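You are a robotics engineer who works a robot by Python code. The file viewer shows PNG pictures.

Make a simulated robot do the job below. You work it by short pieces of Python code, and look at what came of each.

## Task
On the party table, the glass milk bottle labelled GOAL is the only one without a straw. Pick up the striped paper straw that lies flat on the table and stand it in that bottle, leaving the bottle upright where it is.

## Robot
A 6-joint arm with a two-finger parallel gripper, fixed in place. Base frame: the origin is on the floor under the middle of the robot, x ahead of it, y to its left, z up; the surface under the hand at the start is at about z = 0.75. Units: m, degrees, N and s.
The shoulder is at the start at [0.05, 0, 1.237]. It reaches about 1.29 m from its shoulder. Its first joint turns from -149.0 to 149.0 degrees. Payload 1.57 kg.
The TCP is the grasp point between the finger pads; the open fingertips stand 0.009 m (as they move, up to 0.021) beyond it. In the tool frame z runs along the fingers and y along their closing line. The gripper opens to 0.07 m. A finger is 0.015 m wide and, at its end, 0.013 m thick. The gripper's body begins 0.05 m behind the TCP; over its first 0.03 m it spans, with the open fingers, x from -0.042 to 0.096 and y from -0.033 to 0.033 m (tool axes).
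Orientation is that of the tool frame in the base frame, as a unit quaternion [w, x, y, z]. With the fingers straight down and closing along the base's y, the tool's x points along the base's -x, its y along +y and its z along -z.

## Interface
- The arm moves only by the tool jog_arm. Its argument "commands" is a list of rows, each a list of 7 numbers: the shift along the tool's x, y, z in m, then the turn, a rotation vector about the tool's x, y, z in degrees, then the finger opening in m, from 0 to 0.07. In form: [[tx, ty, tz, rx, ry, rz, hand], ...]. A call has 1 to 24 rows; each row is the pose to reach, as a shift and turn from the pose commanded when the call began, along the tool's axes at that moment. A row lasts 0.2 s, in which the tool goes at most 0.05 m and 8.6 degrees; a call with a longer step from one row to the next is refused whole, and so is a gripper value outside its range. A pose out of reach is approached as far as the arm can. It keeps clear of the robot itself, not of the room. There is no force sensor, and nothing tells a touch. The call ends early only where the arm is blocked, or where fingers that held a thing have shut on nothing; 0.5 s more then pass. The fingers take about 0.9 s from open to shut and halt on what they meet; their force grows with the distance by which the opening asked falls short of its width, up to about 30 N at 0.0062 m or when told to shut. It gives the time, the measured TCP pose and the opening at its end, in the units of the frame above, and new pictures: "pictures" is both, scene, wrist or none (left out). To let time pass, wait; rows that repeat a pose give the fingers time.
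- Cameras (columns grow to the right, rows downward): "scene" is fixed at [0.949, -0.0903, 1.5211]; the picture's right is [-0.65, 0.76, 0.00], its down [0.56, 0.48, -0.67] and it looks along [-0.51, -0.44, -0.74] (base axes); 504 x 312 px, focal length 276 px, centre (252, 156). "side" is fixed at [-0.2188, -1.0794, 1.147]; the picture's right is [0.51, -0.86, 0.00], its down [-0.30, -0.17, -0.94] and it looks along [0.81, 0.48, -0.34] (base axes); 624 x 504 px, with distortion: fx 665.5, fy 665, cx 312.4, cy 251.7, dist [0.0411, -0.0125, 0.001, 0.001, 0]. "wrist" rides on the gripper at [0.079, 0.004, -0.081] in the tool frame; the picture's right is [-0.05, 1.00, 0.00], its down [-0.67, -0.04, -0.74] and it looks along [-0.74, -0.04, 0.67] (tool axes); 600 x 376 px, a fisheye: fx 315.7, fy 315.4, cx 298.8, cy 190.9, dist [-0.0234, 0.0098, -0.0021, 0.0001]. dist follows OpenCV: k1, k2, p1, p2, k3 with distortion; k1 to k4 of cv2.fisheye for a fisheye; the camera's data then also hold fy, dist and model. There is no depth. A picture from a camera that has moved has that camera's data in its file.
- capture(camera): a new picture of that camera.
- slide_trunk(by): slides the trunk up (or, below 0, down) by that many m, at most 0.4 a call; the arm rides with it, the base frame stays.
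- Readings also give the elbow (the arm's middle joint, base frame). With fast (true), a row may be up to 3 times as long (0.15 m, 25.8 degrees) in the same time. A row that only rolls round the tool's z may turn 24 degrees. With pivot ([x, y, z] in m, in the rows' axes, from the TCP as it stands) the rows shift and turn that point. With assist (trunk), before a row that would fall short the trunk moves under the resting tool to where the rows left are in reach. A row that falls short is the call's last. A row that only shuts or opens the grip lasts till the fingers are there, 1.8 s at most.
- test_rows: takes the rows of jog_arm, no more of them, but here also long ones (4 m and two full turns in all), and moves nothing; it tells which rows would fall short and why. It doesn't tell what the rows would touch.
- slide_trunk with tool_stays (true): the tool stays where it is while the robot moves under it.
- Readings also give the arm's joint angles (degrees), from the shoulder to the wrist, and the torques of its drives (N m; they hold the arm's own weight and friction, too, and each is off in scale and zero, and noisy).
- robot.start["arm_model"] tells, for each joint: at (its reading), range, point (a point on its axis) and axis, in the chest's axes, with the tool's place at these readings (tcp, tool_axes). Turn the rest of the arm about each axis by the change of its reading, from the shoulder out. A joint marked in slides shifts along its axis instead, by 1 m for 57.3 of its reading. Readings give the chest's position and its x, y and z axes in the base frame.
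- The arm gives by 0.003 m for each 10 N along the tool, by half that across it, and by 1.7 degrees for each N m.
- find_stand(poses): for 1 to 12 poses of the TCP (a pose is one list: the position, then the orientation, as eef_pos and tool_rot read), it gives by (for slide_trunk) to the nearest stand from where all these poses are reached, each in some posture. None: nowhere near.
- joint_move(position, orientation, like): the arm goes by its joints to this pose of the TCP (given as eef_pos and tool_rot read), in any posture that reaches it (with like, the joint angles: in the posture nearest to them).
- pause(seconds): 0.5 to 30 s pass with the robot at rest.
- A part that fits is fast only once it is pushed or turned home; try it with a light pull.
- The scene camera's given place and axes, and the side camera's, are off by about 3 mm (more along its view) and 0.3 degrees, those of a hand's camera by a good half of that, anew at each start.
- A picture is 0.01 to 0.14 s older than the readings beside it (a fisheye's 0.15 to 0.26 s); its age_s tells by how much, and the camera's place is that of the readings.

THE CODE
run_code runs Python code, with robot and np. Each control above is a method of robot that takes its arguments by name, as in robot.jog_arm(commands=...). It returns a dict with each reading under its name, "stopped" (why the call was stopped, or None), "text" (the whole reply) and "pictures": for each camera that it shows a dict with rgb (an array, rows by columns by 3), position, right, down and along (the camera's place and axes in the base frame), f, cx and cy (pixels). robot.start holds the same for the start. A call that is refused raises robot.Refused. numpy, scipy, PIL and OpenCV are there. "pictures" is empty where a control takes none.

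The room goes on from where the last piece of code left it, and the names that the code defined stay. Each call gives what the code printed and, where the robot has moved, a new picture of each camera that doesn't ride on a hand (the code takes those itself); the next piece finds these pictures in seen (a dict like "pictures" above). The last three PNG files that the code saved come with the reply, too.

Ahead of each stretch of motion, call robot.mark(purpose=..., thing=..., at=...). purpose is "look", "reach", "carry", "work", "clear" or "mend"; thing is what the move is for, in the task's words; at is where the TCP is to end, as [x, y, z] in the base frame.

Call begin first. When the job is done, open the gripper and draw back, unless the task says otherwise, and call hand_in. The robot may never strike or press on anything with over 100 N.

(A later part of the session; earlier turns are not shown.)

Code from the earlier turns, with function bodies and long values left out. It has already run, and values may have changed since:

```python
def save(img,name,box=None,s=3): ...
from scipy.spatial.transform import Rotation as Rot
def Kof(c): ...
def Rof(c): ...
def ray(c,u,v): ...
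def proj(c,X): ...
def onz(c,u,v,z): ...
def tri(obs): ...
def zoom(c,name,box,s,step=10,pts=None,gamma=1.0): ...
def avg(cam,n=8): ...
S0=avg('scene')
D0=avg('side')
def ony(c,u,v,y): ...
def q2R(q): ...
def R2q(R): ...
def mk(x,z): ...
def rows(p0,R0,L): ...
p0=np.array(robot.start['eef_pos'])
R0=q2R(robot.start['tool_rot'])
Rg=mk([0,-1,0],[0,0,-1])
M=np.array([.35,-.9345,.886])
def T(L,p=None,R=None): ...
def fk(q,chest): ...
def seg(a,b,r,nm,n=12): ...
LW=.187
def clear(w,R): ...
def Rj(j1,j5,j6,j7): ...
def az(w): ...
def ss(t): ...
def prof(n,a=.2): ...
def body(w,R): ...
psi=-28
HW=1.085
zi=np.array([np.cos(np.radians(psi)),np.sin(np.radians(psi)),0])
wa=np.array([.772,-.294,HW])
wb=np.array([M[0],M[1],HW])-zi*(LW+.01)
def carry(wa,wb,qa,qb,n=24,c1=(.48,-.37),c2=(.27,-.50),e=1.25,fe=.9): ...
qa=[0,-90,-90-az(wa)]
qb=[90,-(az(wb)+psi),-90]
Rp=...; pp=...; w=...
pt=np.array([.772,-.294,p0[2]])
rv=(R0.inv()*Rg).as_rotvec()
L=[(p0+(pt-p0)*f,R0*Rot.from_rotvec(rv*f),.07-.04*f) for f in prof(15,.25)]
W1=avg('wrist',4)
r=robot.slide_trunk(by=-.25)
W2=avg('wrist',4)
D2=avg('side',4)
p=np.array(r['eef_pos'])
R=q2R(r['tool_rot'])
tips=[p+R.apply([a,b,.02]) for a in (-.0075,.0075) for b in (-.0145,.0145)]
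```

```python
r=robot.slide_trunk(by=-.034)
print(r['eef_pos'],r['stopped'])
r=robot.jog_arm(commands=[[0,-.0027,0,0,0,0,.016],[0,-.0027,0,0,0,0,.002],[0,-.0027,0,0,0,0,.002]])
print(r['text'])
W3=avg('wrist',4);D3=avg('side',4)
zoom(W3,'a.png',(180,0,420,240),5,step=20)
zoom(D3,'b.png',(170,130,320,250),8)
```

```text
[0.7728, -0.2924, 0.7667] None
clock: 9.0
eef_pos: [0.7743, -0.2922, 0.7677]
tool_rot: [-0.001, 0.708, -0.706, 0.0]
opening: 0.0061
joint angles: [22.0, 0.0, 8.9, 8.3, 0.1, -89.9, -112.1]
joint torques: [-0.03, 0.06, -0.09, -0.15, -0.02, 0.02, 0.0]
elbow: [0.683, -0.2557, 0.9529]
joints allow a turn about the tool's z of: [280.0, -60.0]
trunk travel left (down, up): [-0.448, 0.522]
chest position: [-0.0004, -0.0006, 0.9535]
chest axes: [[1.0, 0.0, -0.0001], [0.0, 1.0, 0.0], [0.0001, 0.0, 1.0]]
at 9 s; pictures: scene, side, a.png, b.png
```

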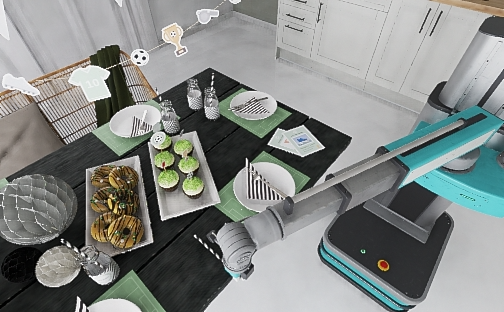

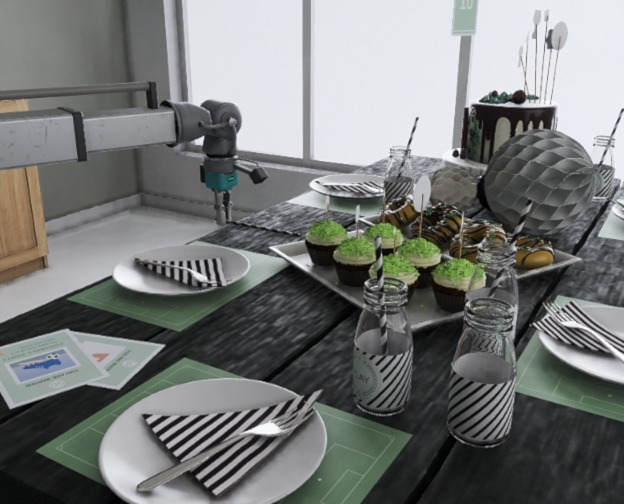

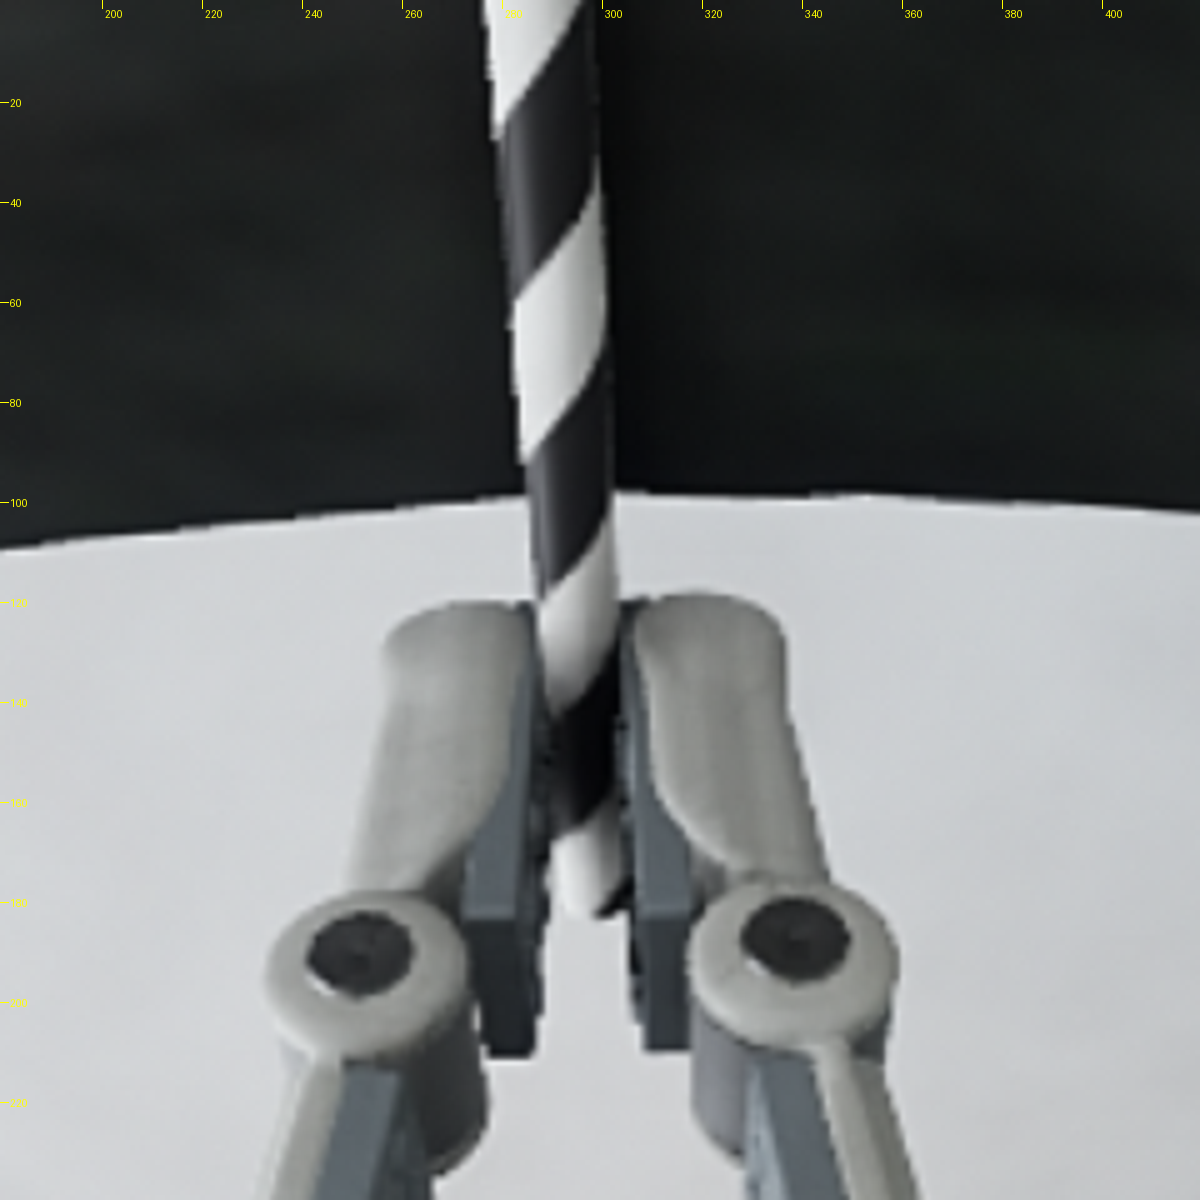

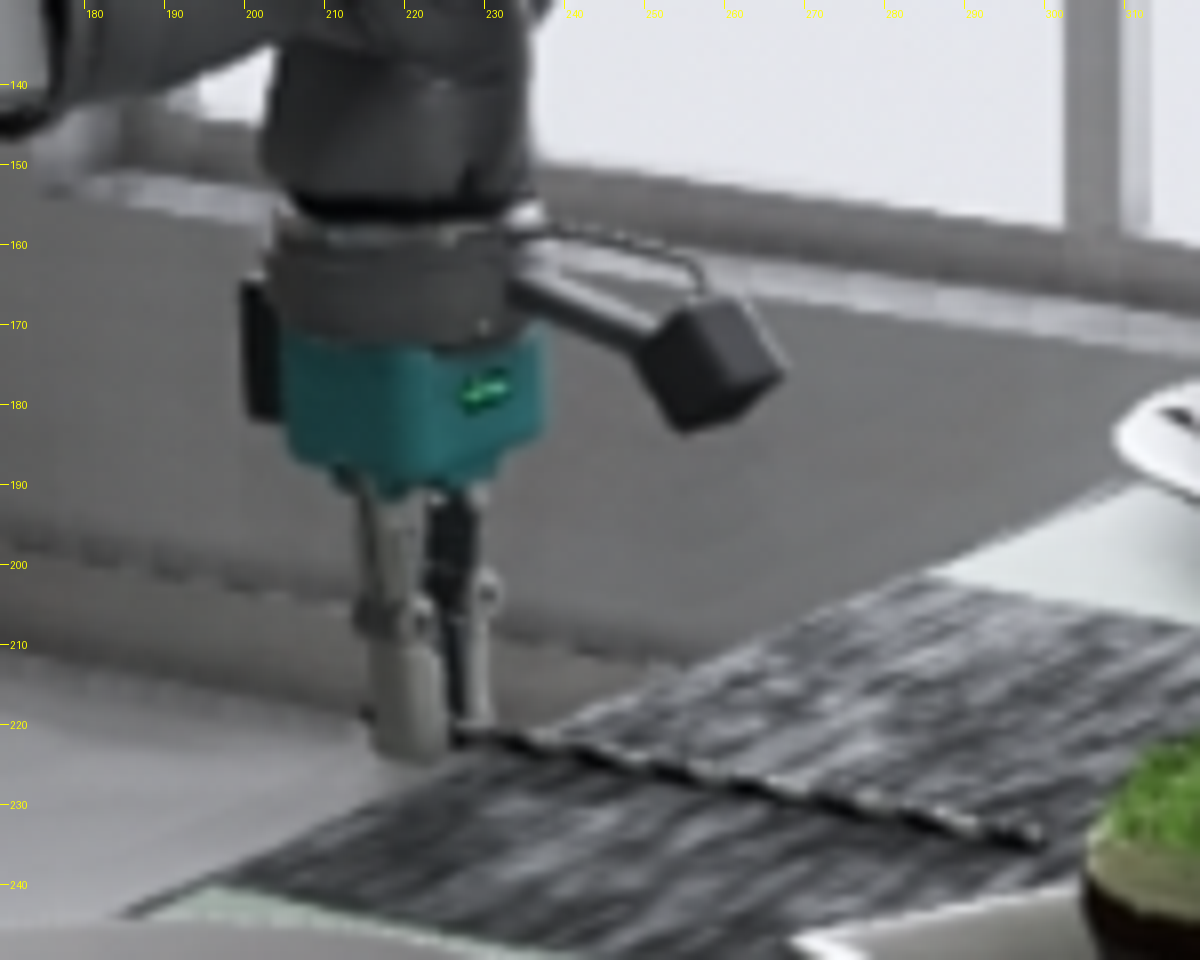

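```python
robot.mark(purpose='carry',thing='striped paper straw',at=[.339,-.928,.94])
r=robot.slide_trunk(by=.135)
print(r['text'])
W4=avg('wrist',4);D4=avg('side',4);S4=avg('scene',4)
p=np.array(r['eef_pos']);R=q2R(r['tool_rot'])
st=[p+R.apply([a,0,.013]) for a in (-.016,.05,.1,.181)]
zoom(W4,'a.png',(180,0,420,240),4,step=20)
zoom(D4,'b.png',(180,100,330,200),8,pts=proj(D4,st))
zoom(S4,'c.png',(140,180,260,290),8,pts=proj(S4,st))
```

```text
clock: 10.9
eef_pos: [0.7752, -0.2919, 0.9022]
tool_rot: [-0.001, 0.708, -0.706, 0.0]
opening: 0.0056
joint angles: [22.0, 0.0, 8.9, 8.3, 0.1, -89.9, -112.1]
joint torques: [-0.22, 0.08, 0.41, -0.05, -0.01, 0.02, 0.0]
elbow: [0.6824, -0.254, 1.0873]
trunk travel left (down, up): [-0.583, 0.387]
chest position: [-0.0006, -0.0008, 1.088]
chest axes: [[1.0, 0.0, 0.0001], [0.0, 1.0, 0.0], [-0.0001, 0.0, 1.0]]
at 11 s; pictures: scene, side, a.png, b.png, c.png
```

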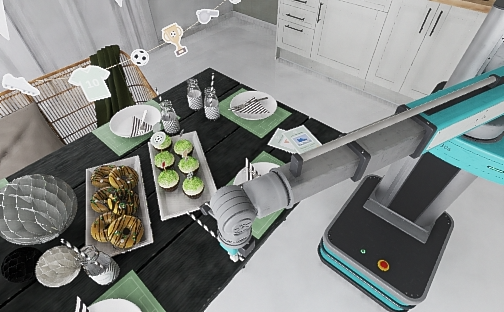

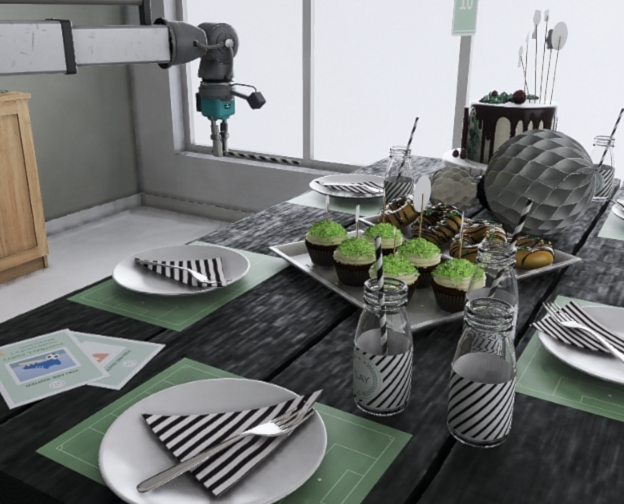

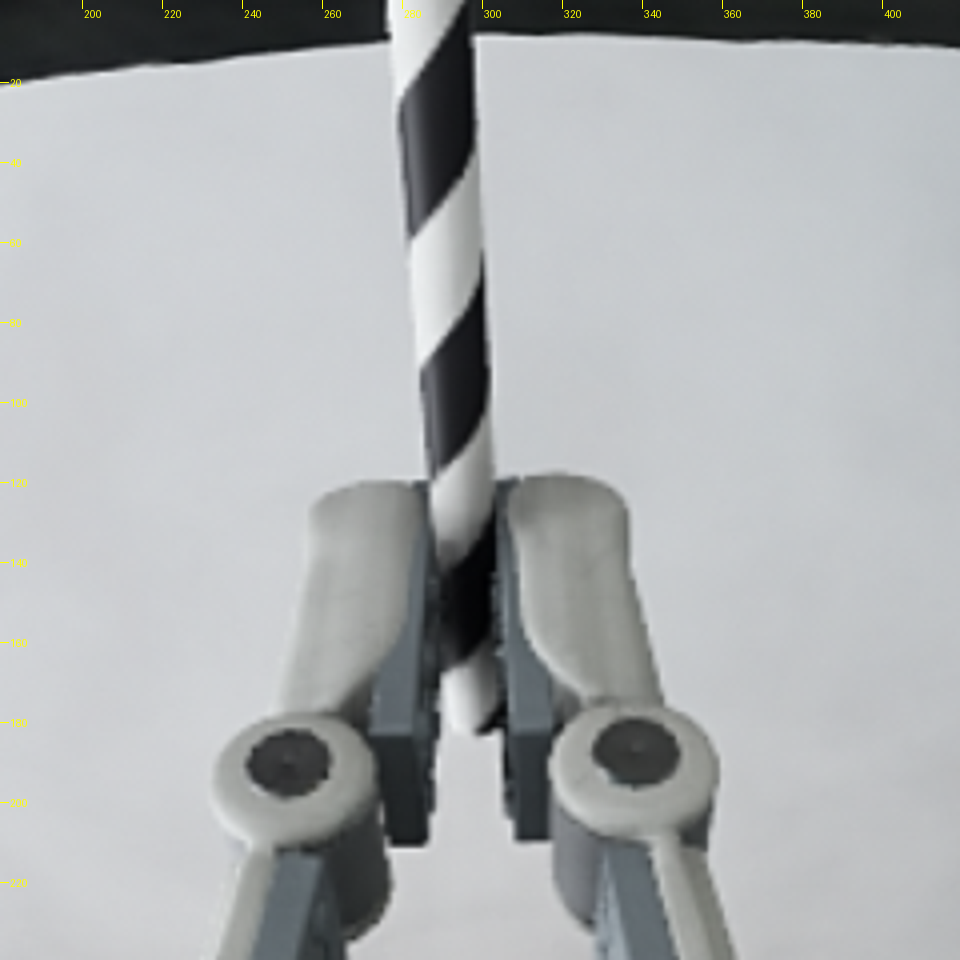

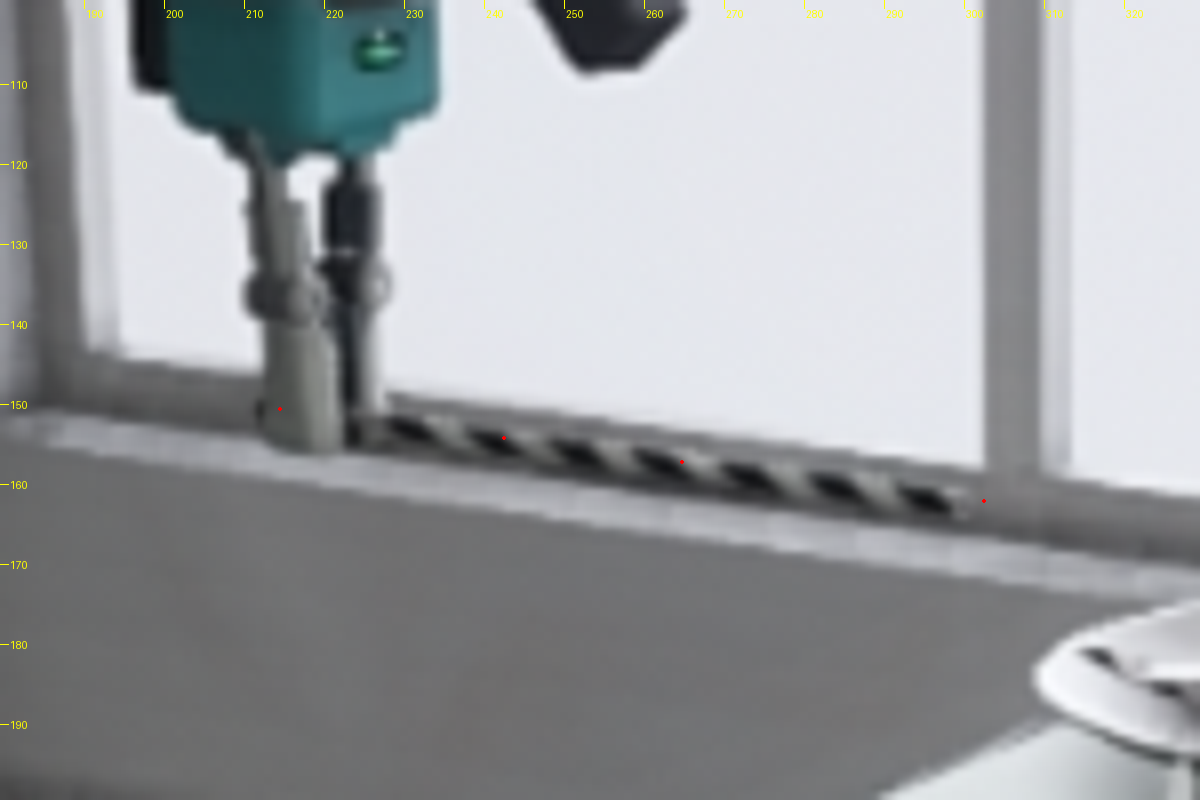

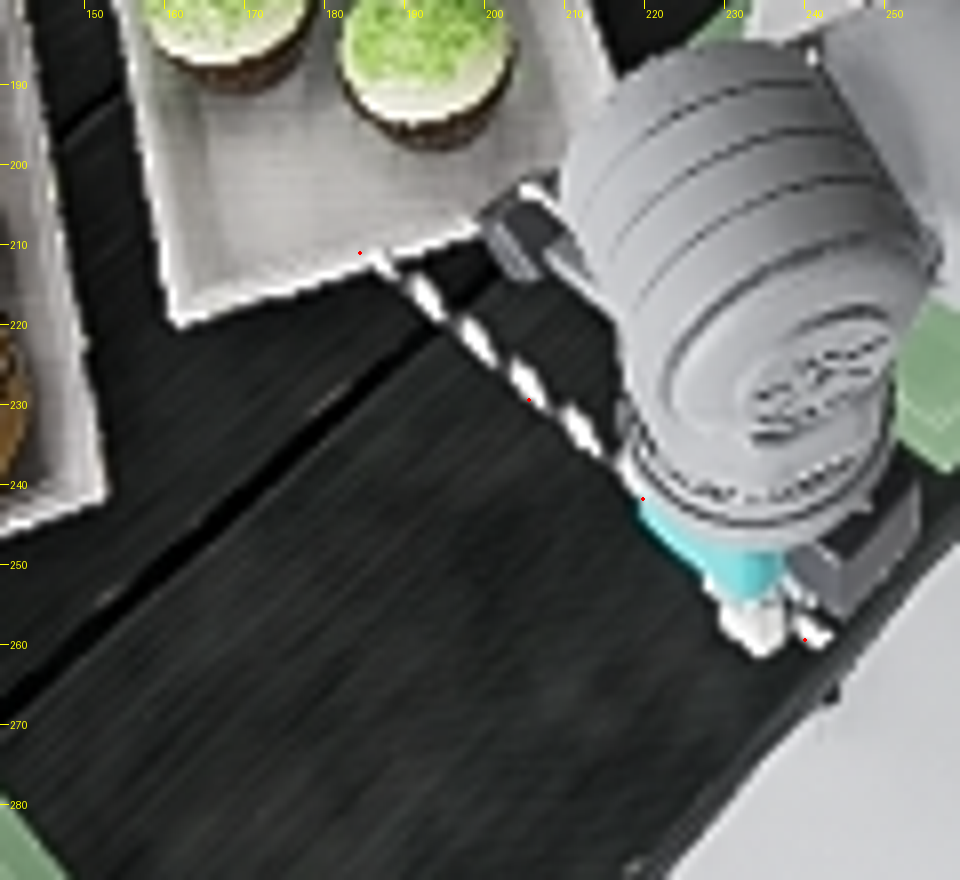

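```python
LW=.1861;HW=1.088
pc=np.array([.7748,-.2925,HW-LW]);Rc=Rg
wa=pc+[0,0,LW];wb=np.array([M[0]+.001,M[1]-.001,HW])-zi*(LW+.013)
qa=[0,-90,-90-az(wa)];qb=[90,-(az(wb)+psi),-90]
_prof=prof
def prof(n,a=.2): return _prof(n,.105)
C=carry(wa,wb,qa,qb)
prof=_prof
L=[(w+R.apply([0,0,LW]),R,.002) for w,R in C]
ds=[np.linalg.norm(b[0]-a[0]) for a,b in zip([(pc,Rc)]+L,L)];da=[np.degrees((a[1].inv()*b[1]).magnitude()) for a,b in zip([(pc,Rc)]+L,L)]
t=T(L,pc,Rc);cl=[clear(*c) for c in C]
print(max(ds),max(da),t,[float(c[0]) for c in cl])
if t.startswith('every') and max(ds)<.05 and max(da)<8.6:
    r=robot.jog_arm(commands=rows(pc,Rc,L))
    print(r['text'])
    W5=avg('wrist',4);D5=avg('side',4);S5=avg('scene',4)
    p=np.array(r['eef_pos']);R=q2R(r['tool_rot'])
    st=[p+R.apply([a,0,.013]) for a in (-.016,.05,.1,.181)];print(st[-1])
    zoom(W5,'a.png',(0,0,600,376),2,step=50)
    zoom(D5,'b.png',(340,30,600,350),4,step=20,pts=proj(D5,st+[M]))
    zoom(S5,'c.png',(150,10,270,125),9,pts=proj(S5,st+[M]))
```

```text
0.04993051948546063 8.47224528369695 every row is in reach [0.125, 0.111, 0.098, 0.093, 0.07, 0.055, 0.05, 0.049, 0.051, 0.053, 0.055, 0.066, 0.08, 0.102, 0.129, 0.106, 0.075, 0.057, 0.06, 0.033, 0.022, 0.032, 0.016, 0.01]
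clock: 16.1
eef_pos: [0.3402, -0.9305, 1.0879]
tool_rot: [0.685, 0.172, 0.687, -0.17]
opening: 0.0056
joint angles: [81.5, 0.0, 10.9, 10.4, 89.7, -53.7, -89.8]
joint torques: [-0.59, 0.05, 0.0, 0.01, 1.02, 0.12, 0.0]
elbow: [0.1633, -0.7422, 1.0921]
joints allow a turn about the tool's z of: [260.0, -80.0]
trunk travel left (down, up): [-0.583, 0.387]
chest position: [-0.0006, -0.0008, 1.088]
chest axes: [[1.0, 0.0, 0.0001], [0.0, 1.0, 0.0], [-0.0001, 0.0, 1.0]]
[ 0.35130595 -0.93598116  0.90685687]
at 16 s; pictures: scene, side, a.png, b.png, c.png
```

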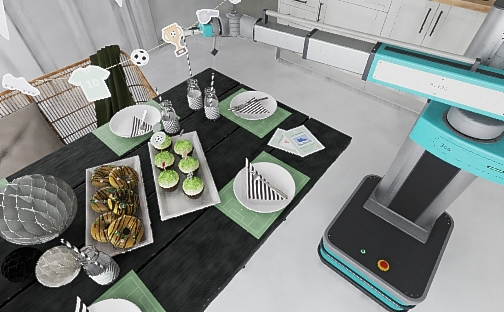

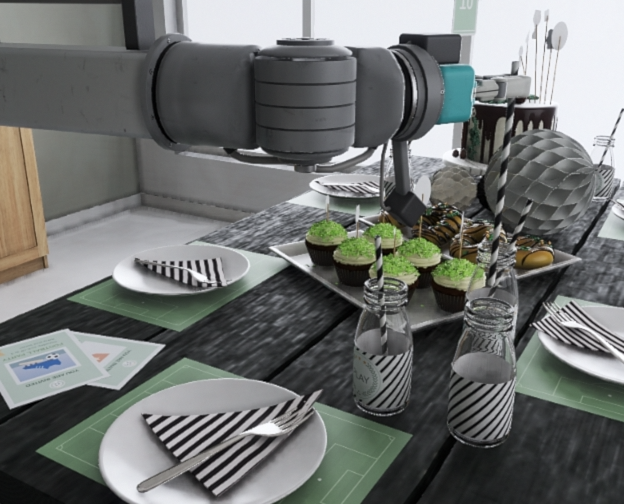

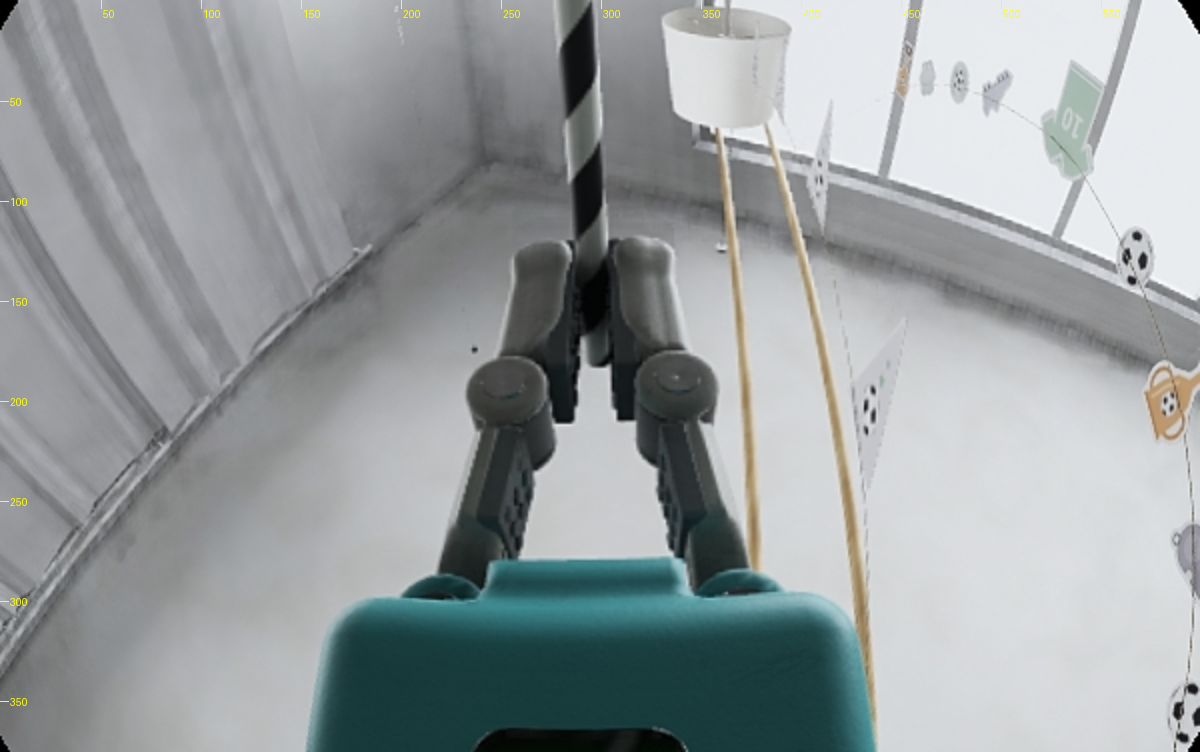

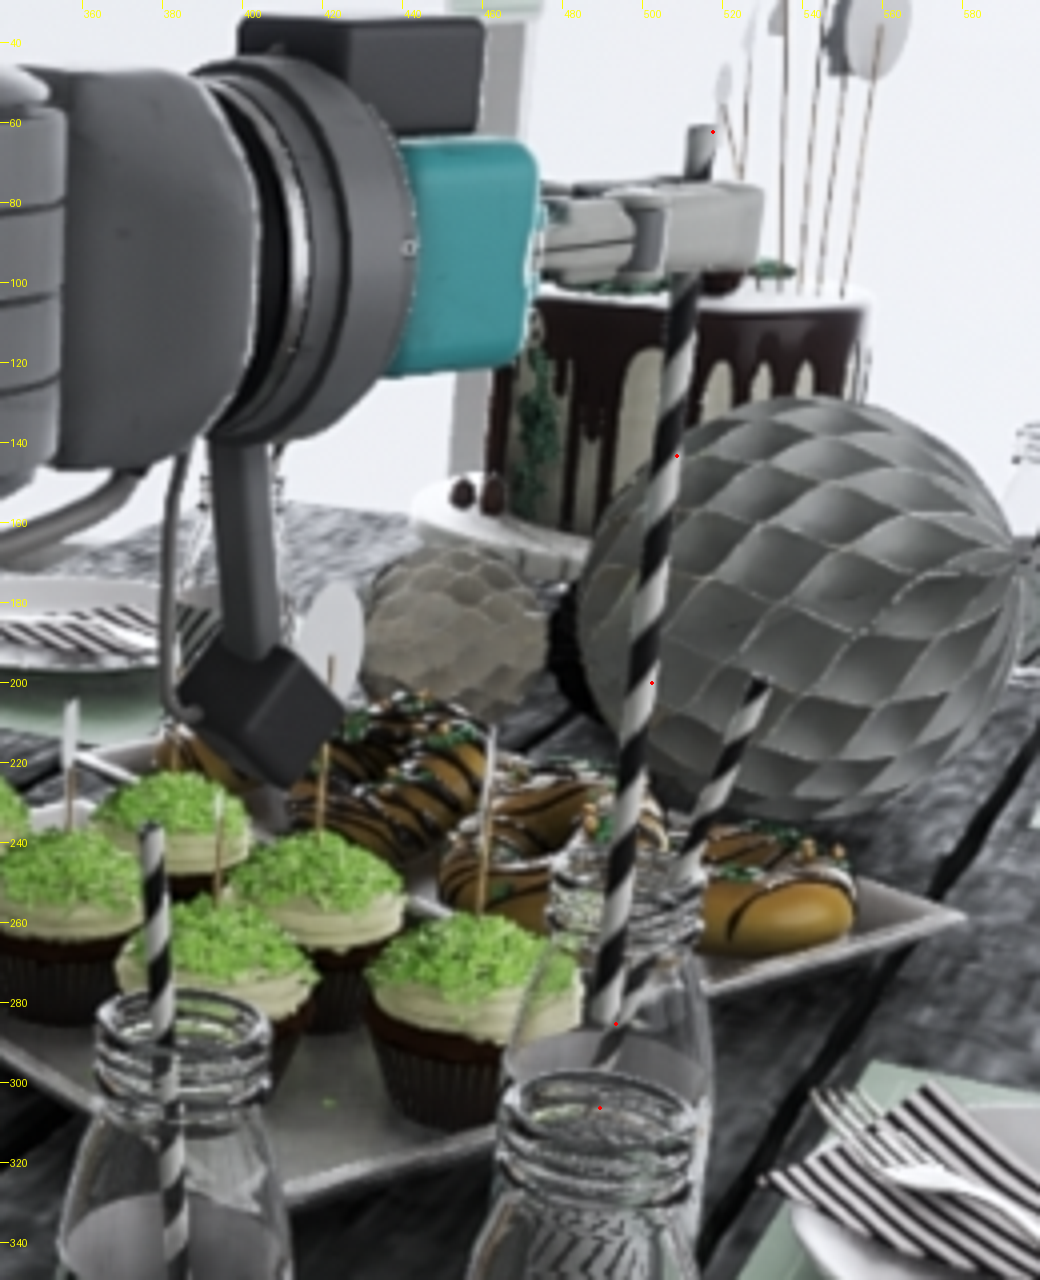

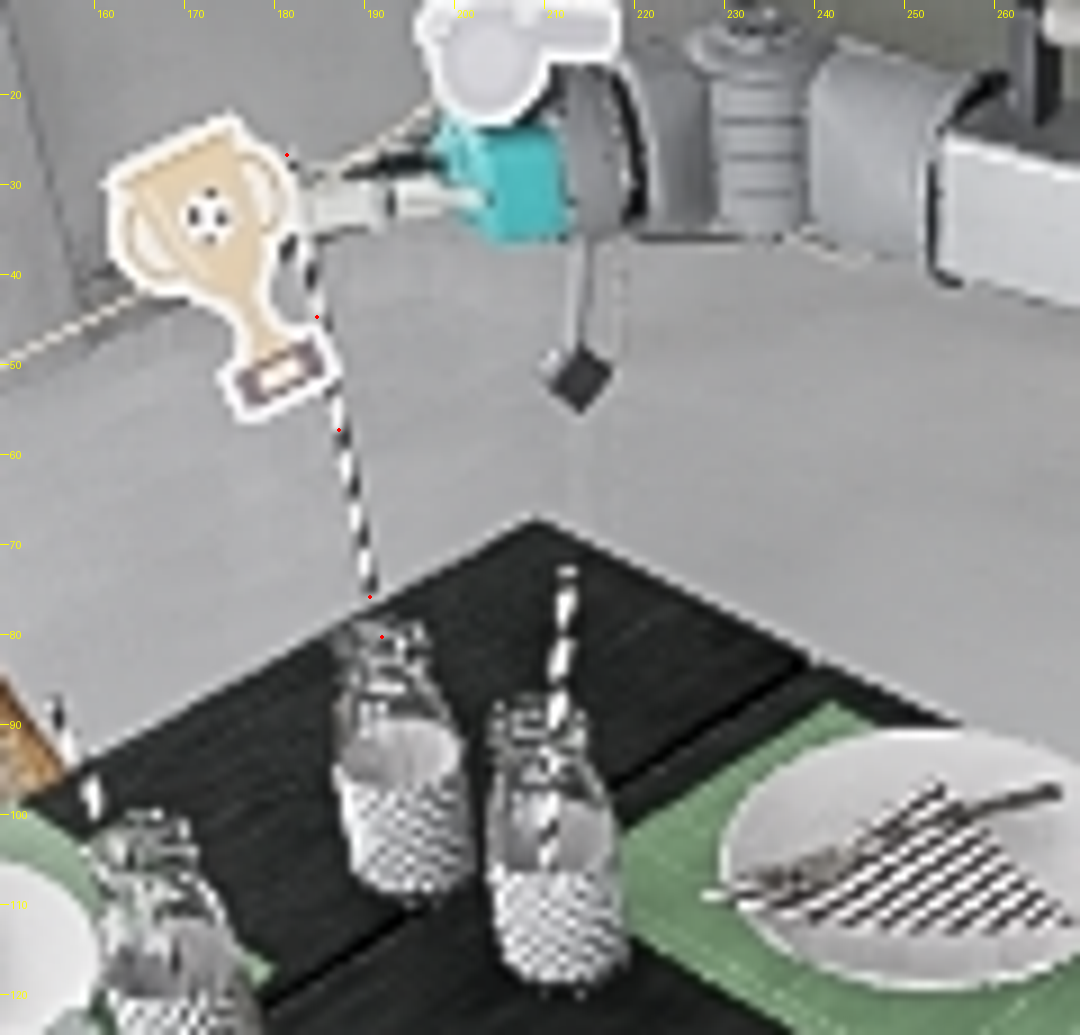

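```python
tip=tri([(S5,190.7,76),(D5,490,285)]);print(tip,M)
if np.linalg.norm(tip[0][:2]-M[:2])<.006:
    r=robot.slide_trunk(by=-.144)
    print(r['text'])
    W6=avg('wrist',4);D6=avg('side',4);S6=avg('scene',4)
    zoom(W6,'a.png',(0,0,600,376),2,step=50)
    zoom(D6,'b.png',(330,170,600,470),4,step=20)
    zoom(S6,'c.png',(150,40,270,135),9)
```

```text
(array([ 0.35233087, -0.93318086,  0.90700617]), [0.0008582516003821522, 0.0008582516003820315]) [ 0.35   -0.9345  0.886 ]
clock: 18.2
eef_pos: [0.3418, -0.93, 0.9442]
tool_rot: [0.686, 0.172, 0.686, -0.171]
opening: 0.0056
joint angles: [81.5, 0.0, 10.9, 10.4, 89.9, -53.6, -89.9]
joint torques: [0.03, 0.07, -0.17, -0.11, 0.96, 0.0, 0.05]
elbow: [0.161, -0.7433, 0.9449]
trunk travel left (down, up): [-0.439, 0.531]
chest position: [0.0004, 0.0004, 0.945]
chest axes: [[1.0, 0.0, 0.0], [0.0, 1.0, 0.0001], [0.0, -0.0001, 1.0]]
at 18 s; pictures: scene, side, a.png, b.png, c.png
```

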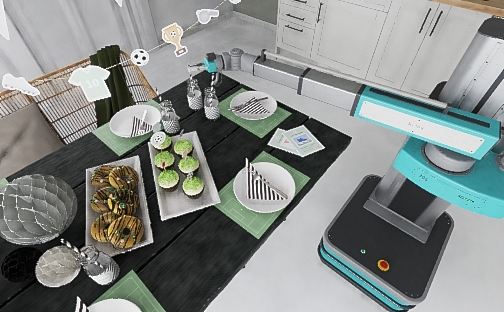

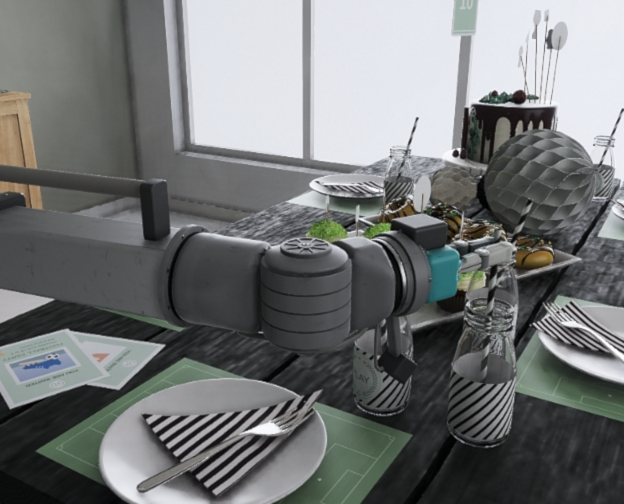

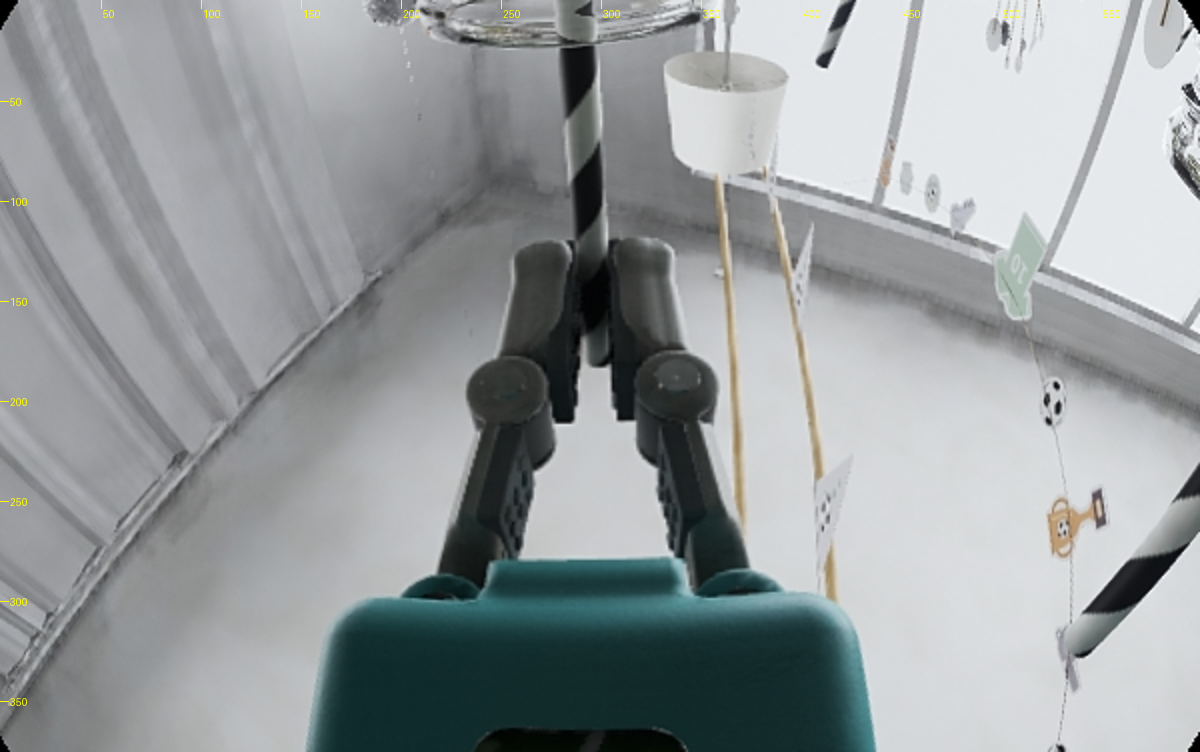

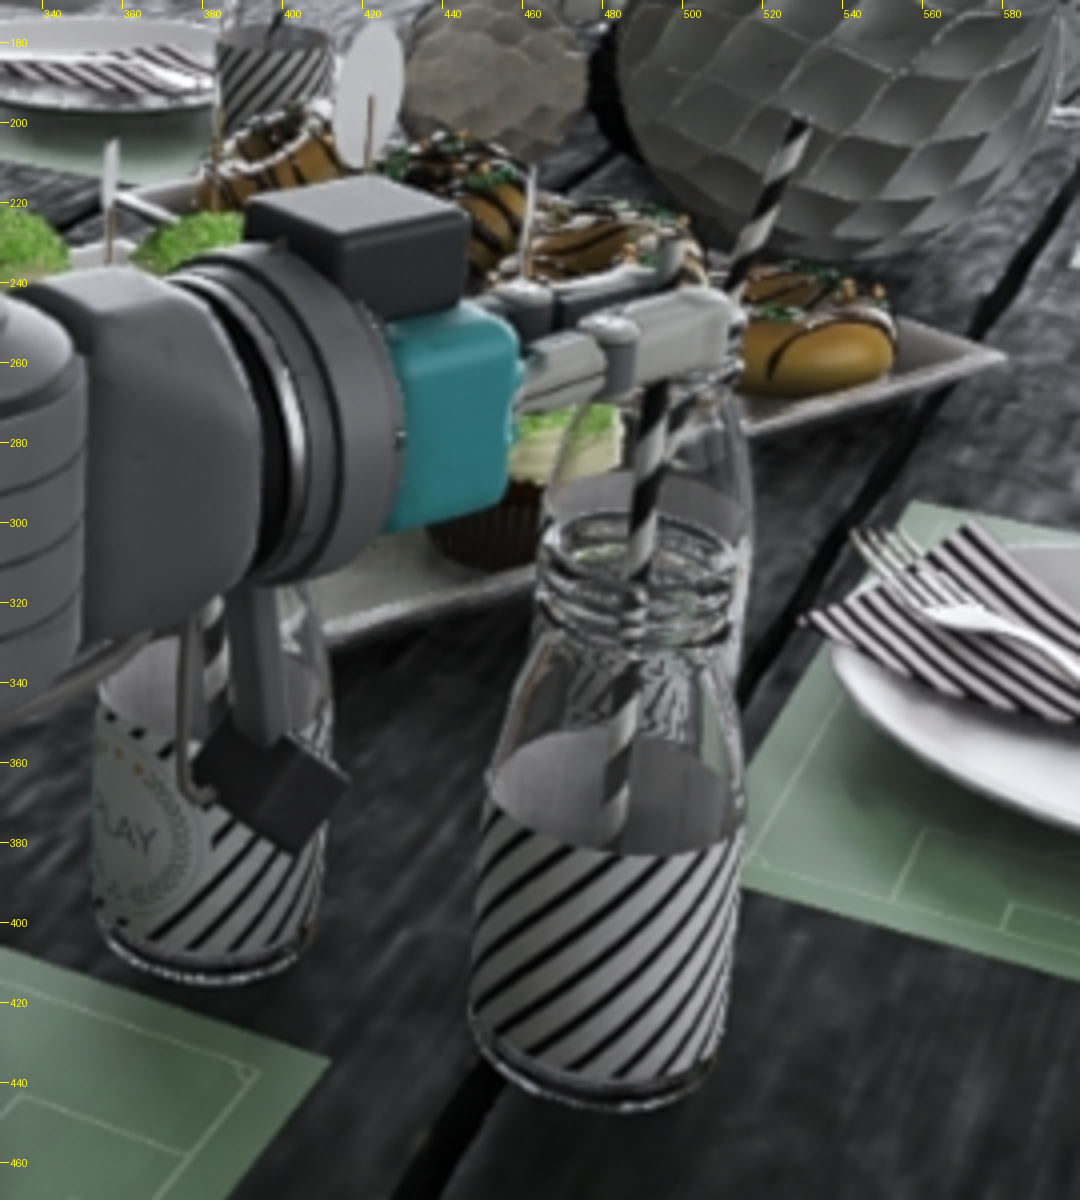

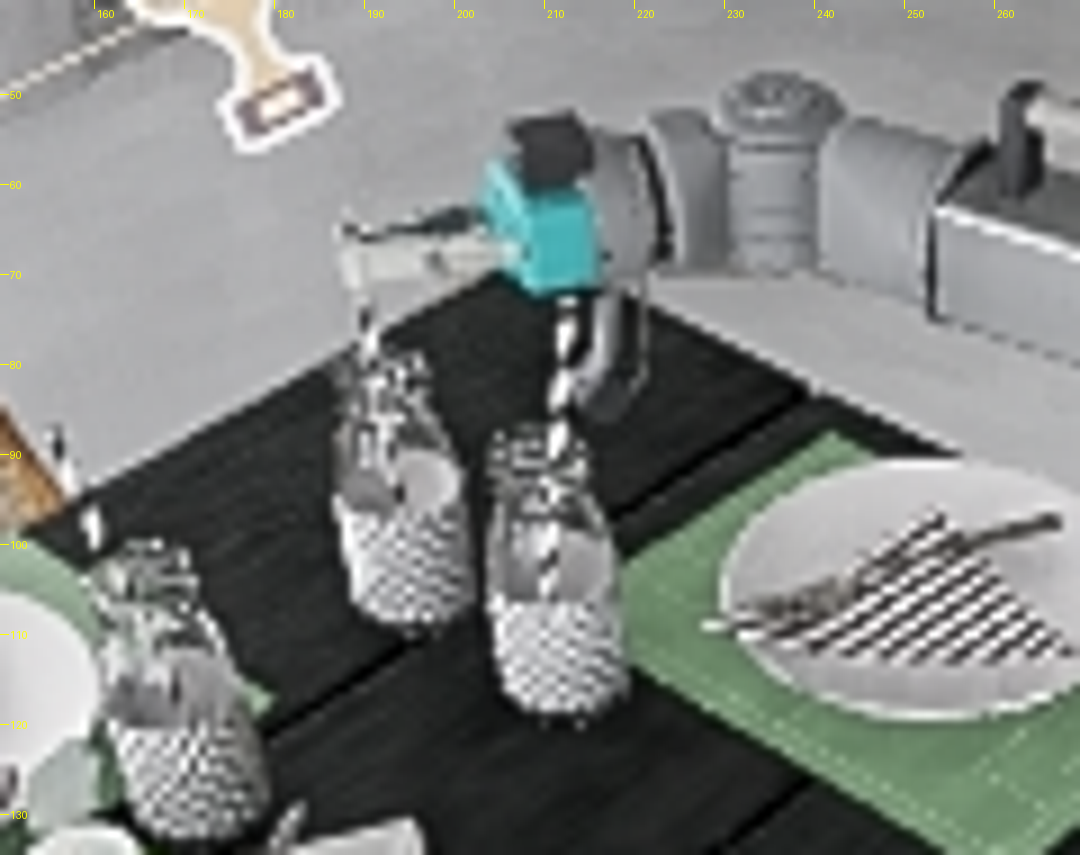

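```python
p=np.array(r['eef_pos']);R=q2R(r['tool_rot'])
pe=p+R.apply([0,0,-.14])
cmd=[[0,0,0,0,0,0,.04]]+[[0,0,float(-.14*f),0,0,0,.04] for f in prof(7,.3)]
t=robot.test_rows(commands=cmd)['text']
print(t,[clear(p+R.apply([0,0,-LW-d]),R) for d in (0,.04,.08,.14)])
if t.startswith('every'):
    robot.mark(purpose='clear',thing='striped paper straw',at=[float(x) for x in pe])
    r=robot.jog_arm(commands=cmd)
    print(r['text'])
    W7=avg('wrist',4);D7=avg('side',4);S7=avg('scene',4)
    zoom(W7,'a.png',(0,0,600,376),2,step=50)
    zoom(D7,'b.png',(340,220,540,460),5.5)
    zoom(S7,'c.png',(145,50,235,140),11)
```

```text
every row is in reach [(np.float64(0.029), 'body', 'playstraw'), (np.float64(0.045), 'body', 'playstraw'), (np.float64(0.053), 'fing', 'playstraw'), (np.float64(0.022), 'straw', 'plate')]
clock: 20.9
eef_pos: [0.2179, -0.8645, 0.9432]
tool_rot: [0.686, 0.171, 0.687, -0.169]
opening: 0.04
joint angles: [89.8, 0.0, 8.7, 8.3, 89.8, -61.9, -89.9]
joint torques: [-0.07, 0.07, 0.06, 0.28, 1.16, -0.02, 0.0]
elbow: [0.0526, -0.6758, 0.9451]
joints allow a turn about the tool's z of: [260.0, -80.0]
trunk travel left (down, up): [-0.439, 0.531]
chest position: [0.0003, 0.0005, 0.945]
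chest axes: [[1.0, 0.0, 0.0001], [0.0, 1.0, 0.0], [-0.0001, 0.0, 1.0]]
at 21 s; pictures: scene, side, a.png, b.png, c.png
```

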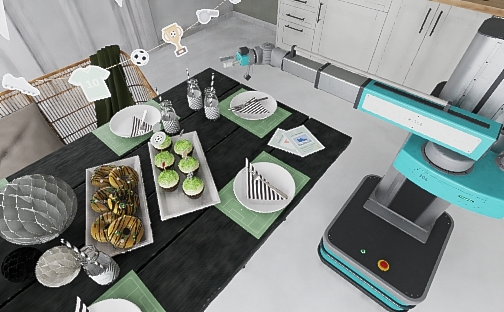

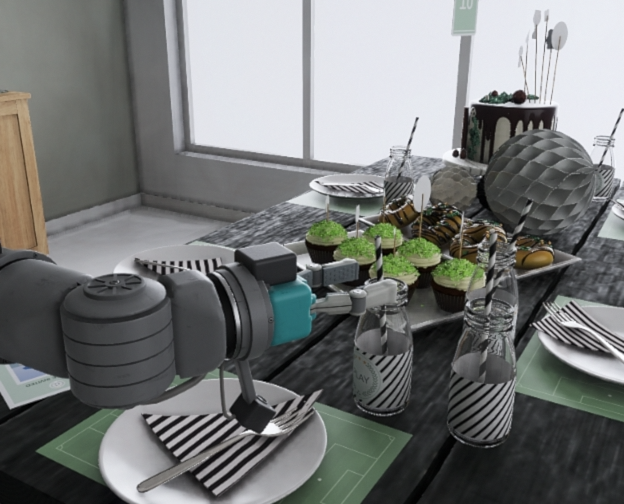

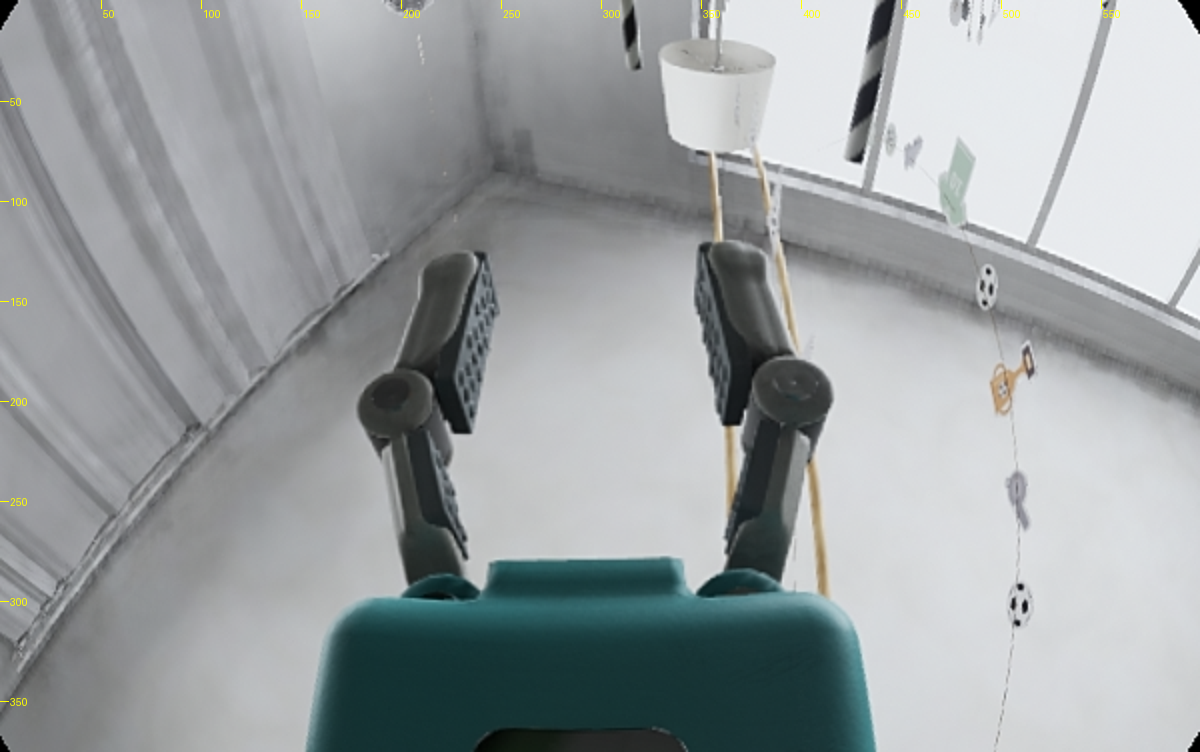

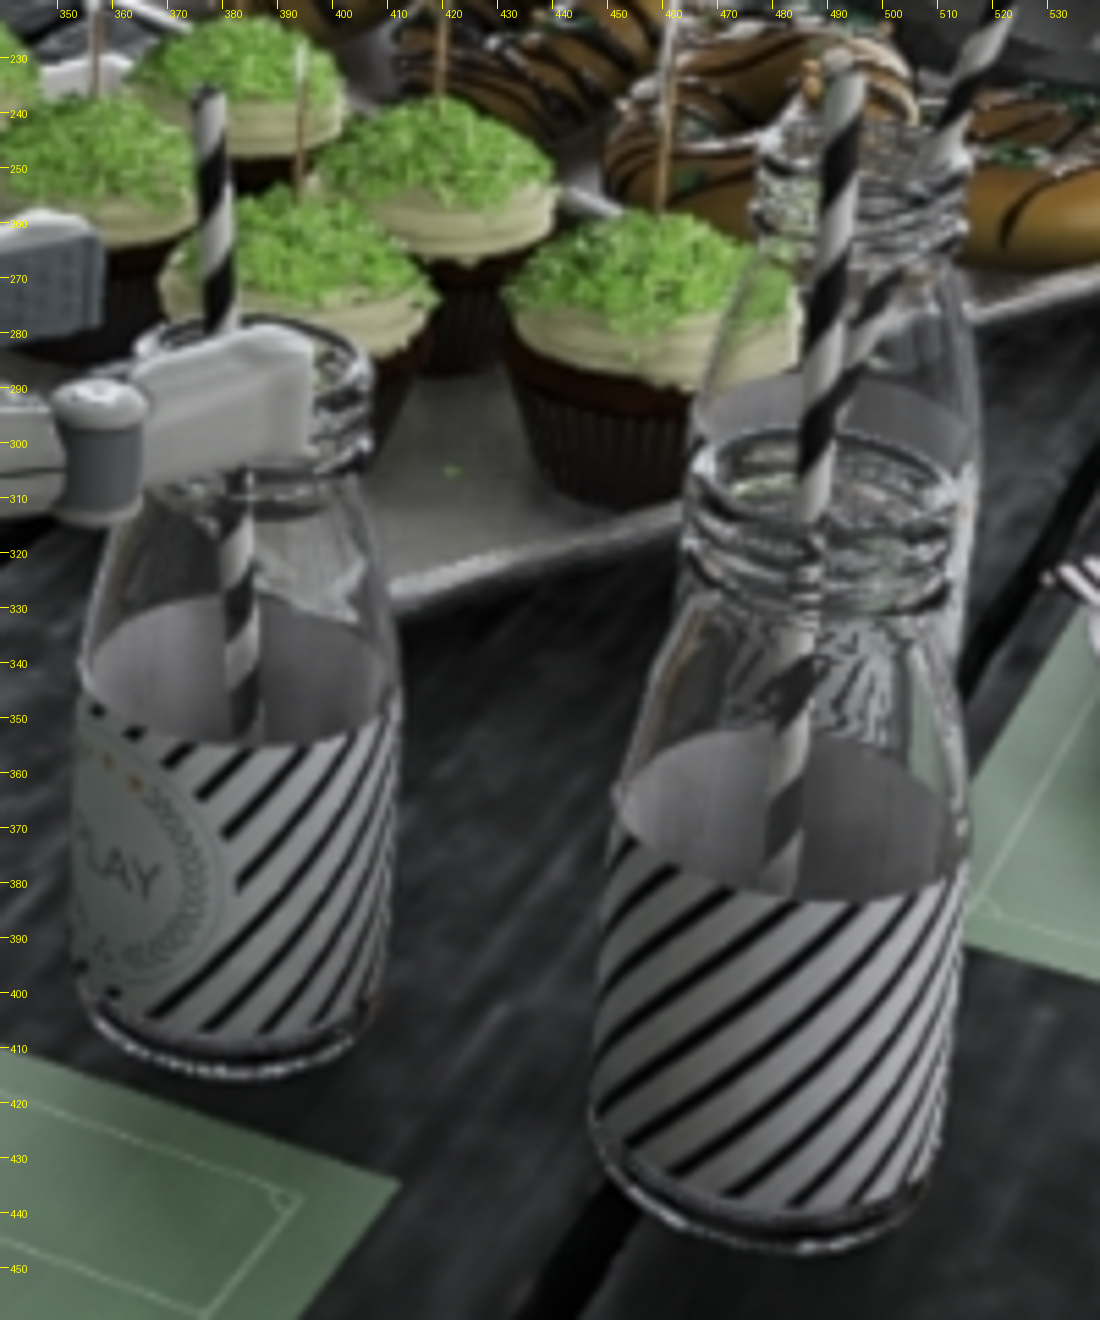

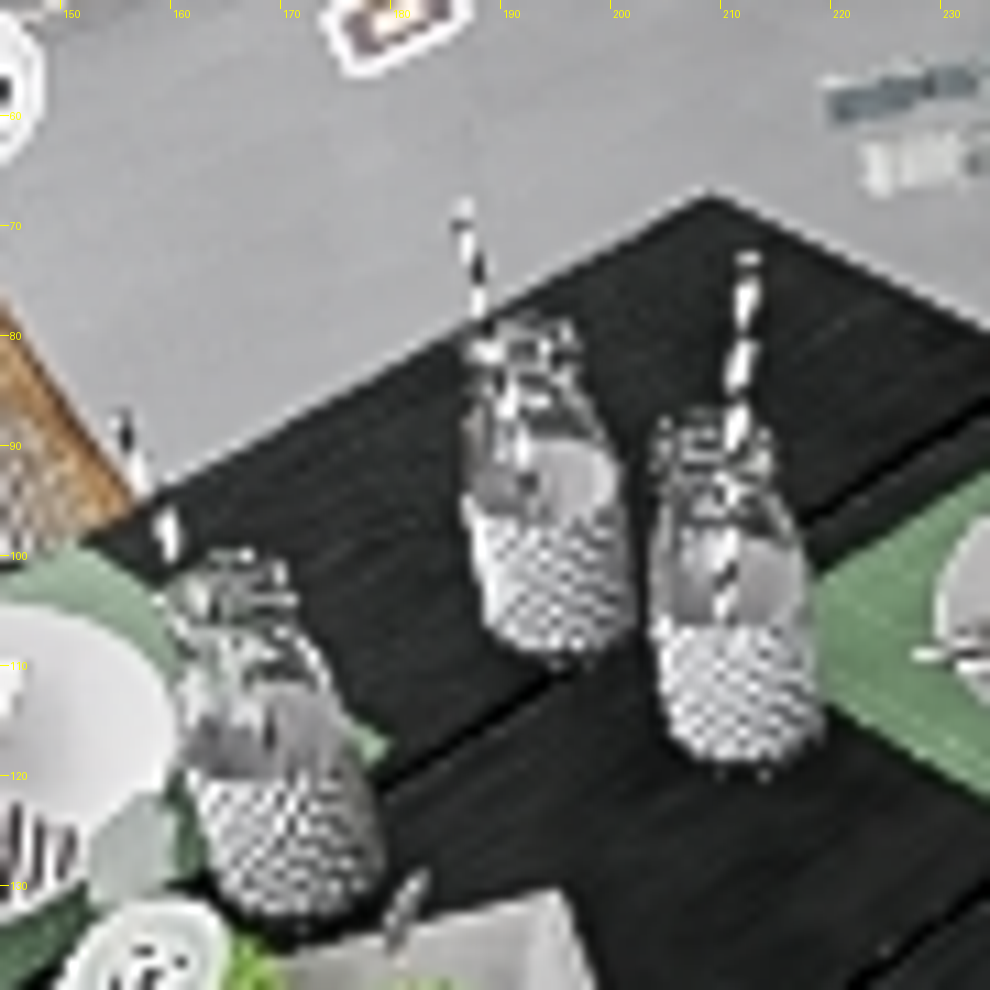

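```python
print('straw top',tri([(S7,186.4,68),(D7,493,231),(W7,316.5,33)]))
for a,b,n,s in ((S0,S7,'a.png',2.5),(D0,D7,'b.png',1.8)):
    A=a['rgb'];B=b['rgb'];B=B*np.median(A/(B+1e-3))
    save(np.clip(np.abs(A-B)*3,0,255),n,s=s)
```

```text
straw top (array([ 0.36922507, -0.92797955,  0.95209455]), [0.000960499533903197, 0.0021147932933838313, 0.0019616069805360415])
at 21 s; pictures: a.png, b.png
```

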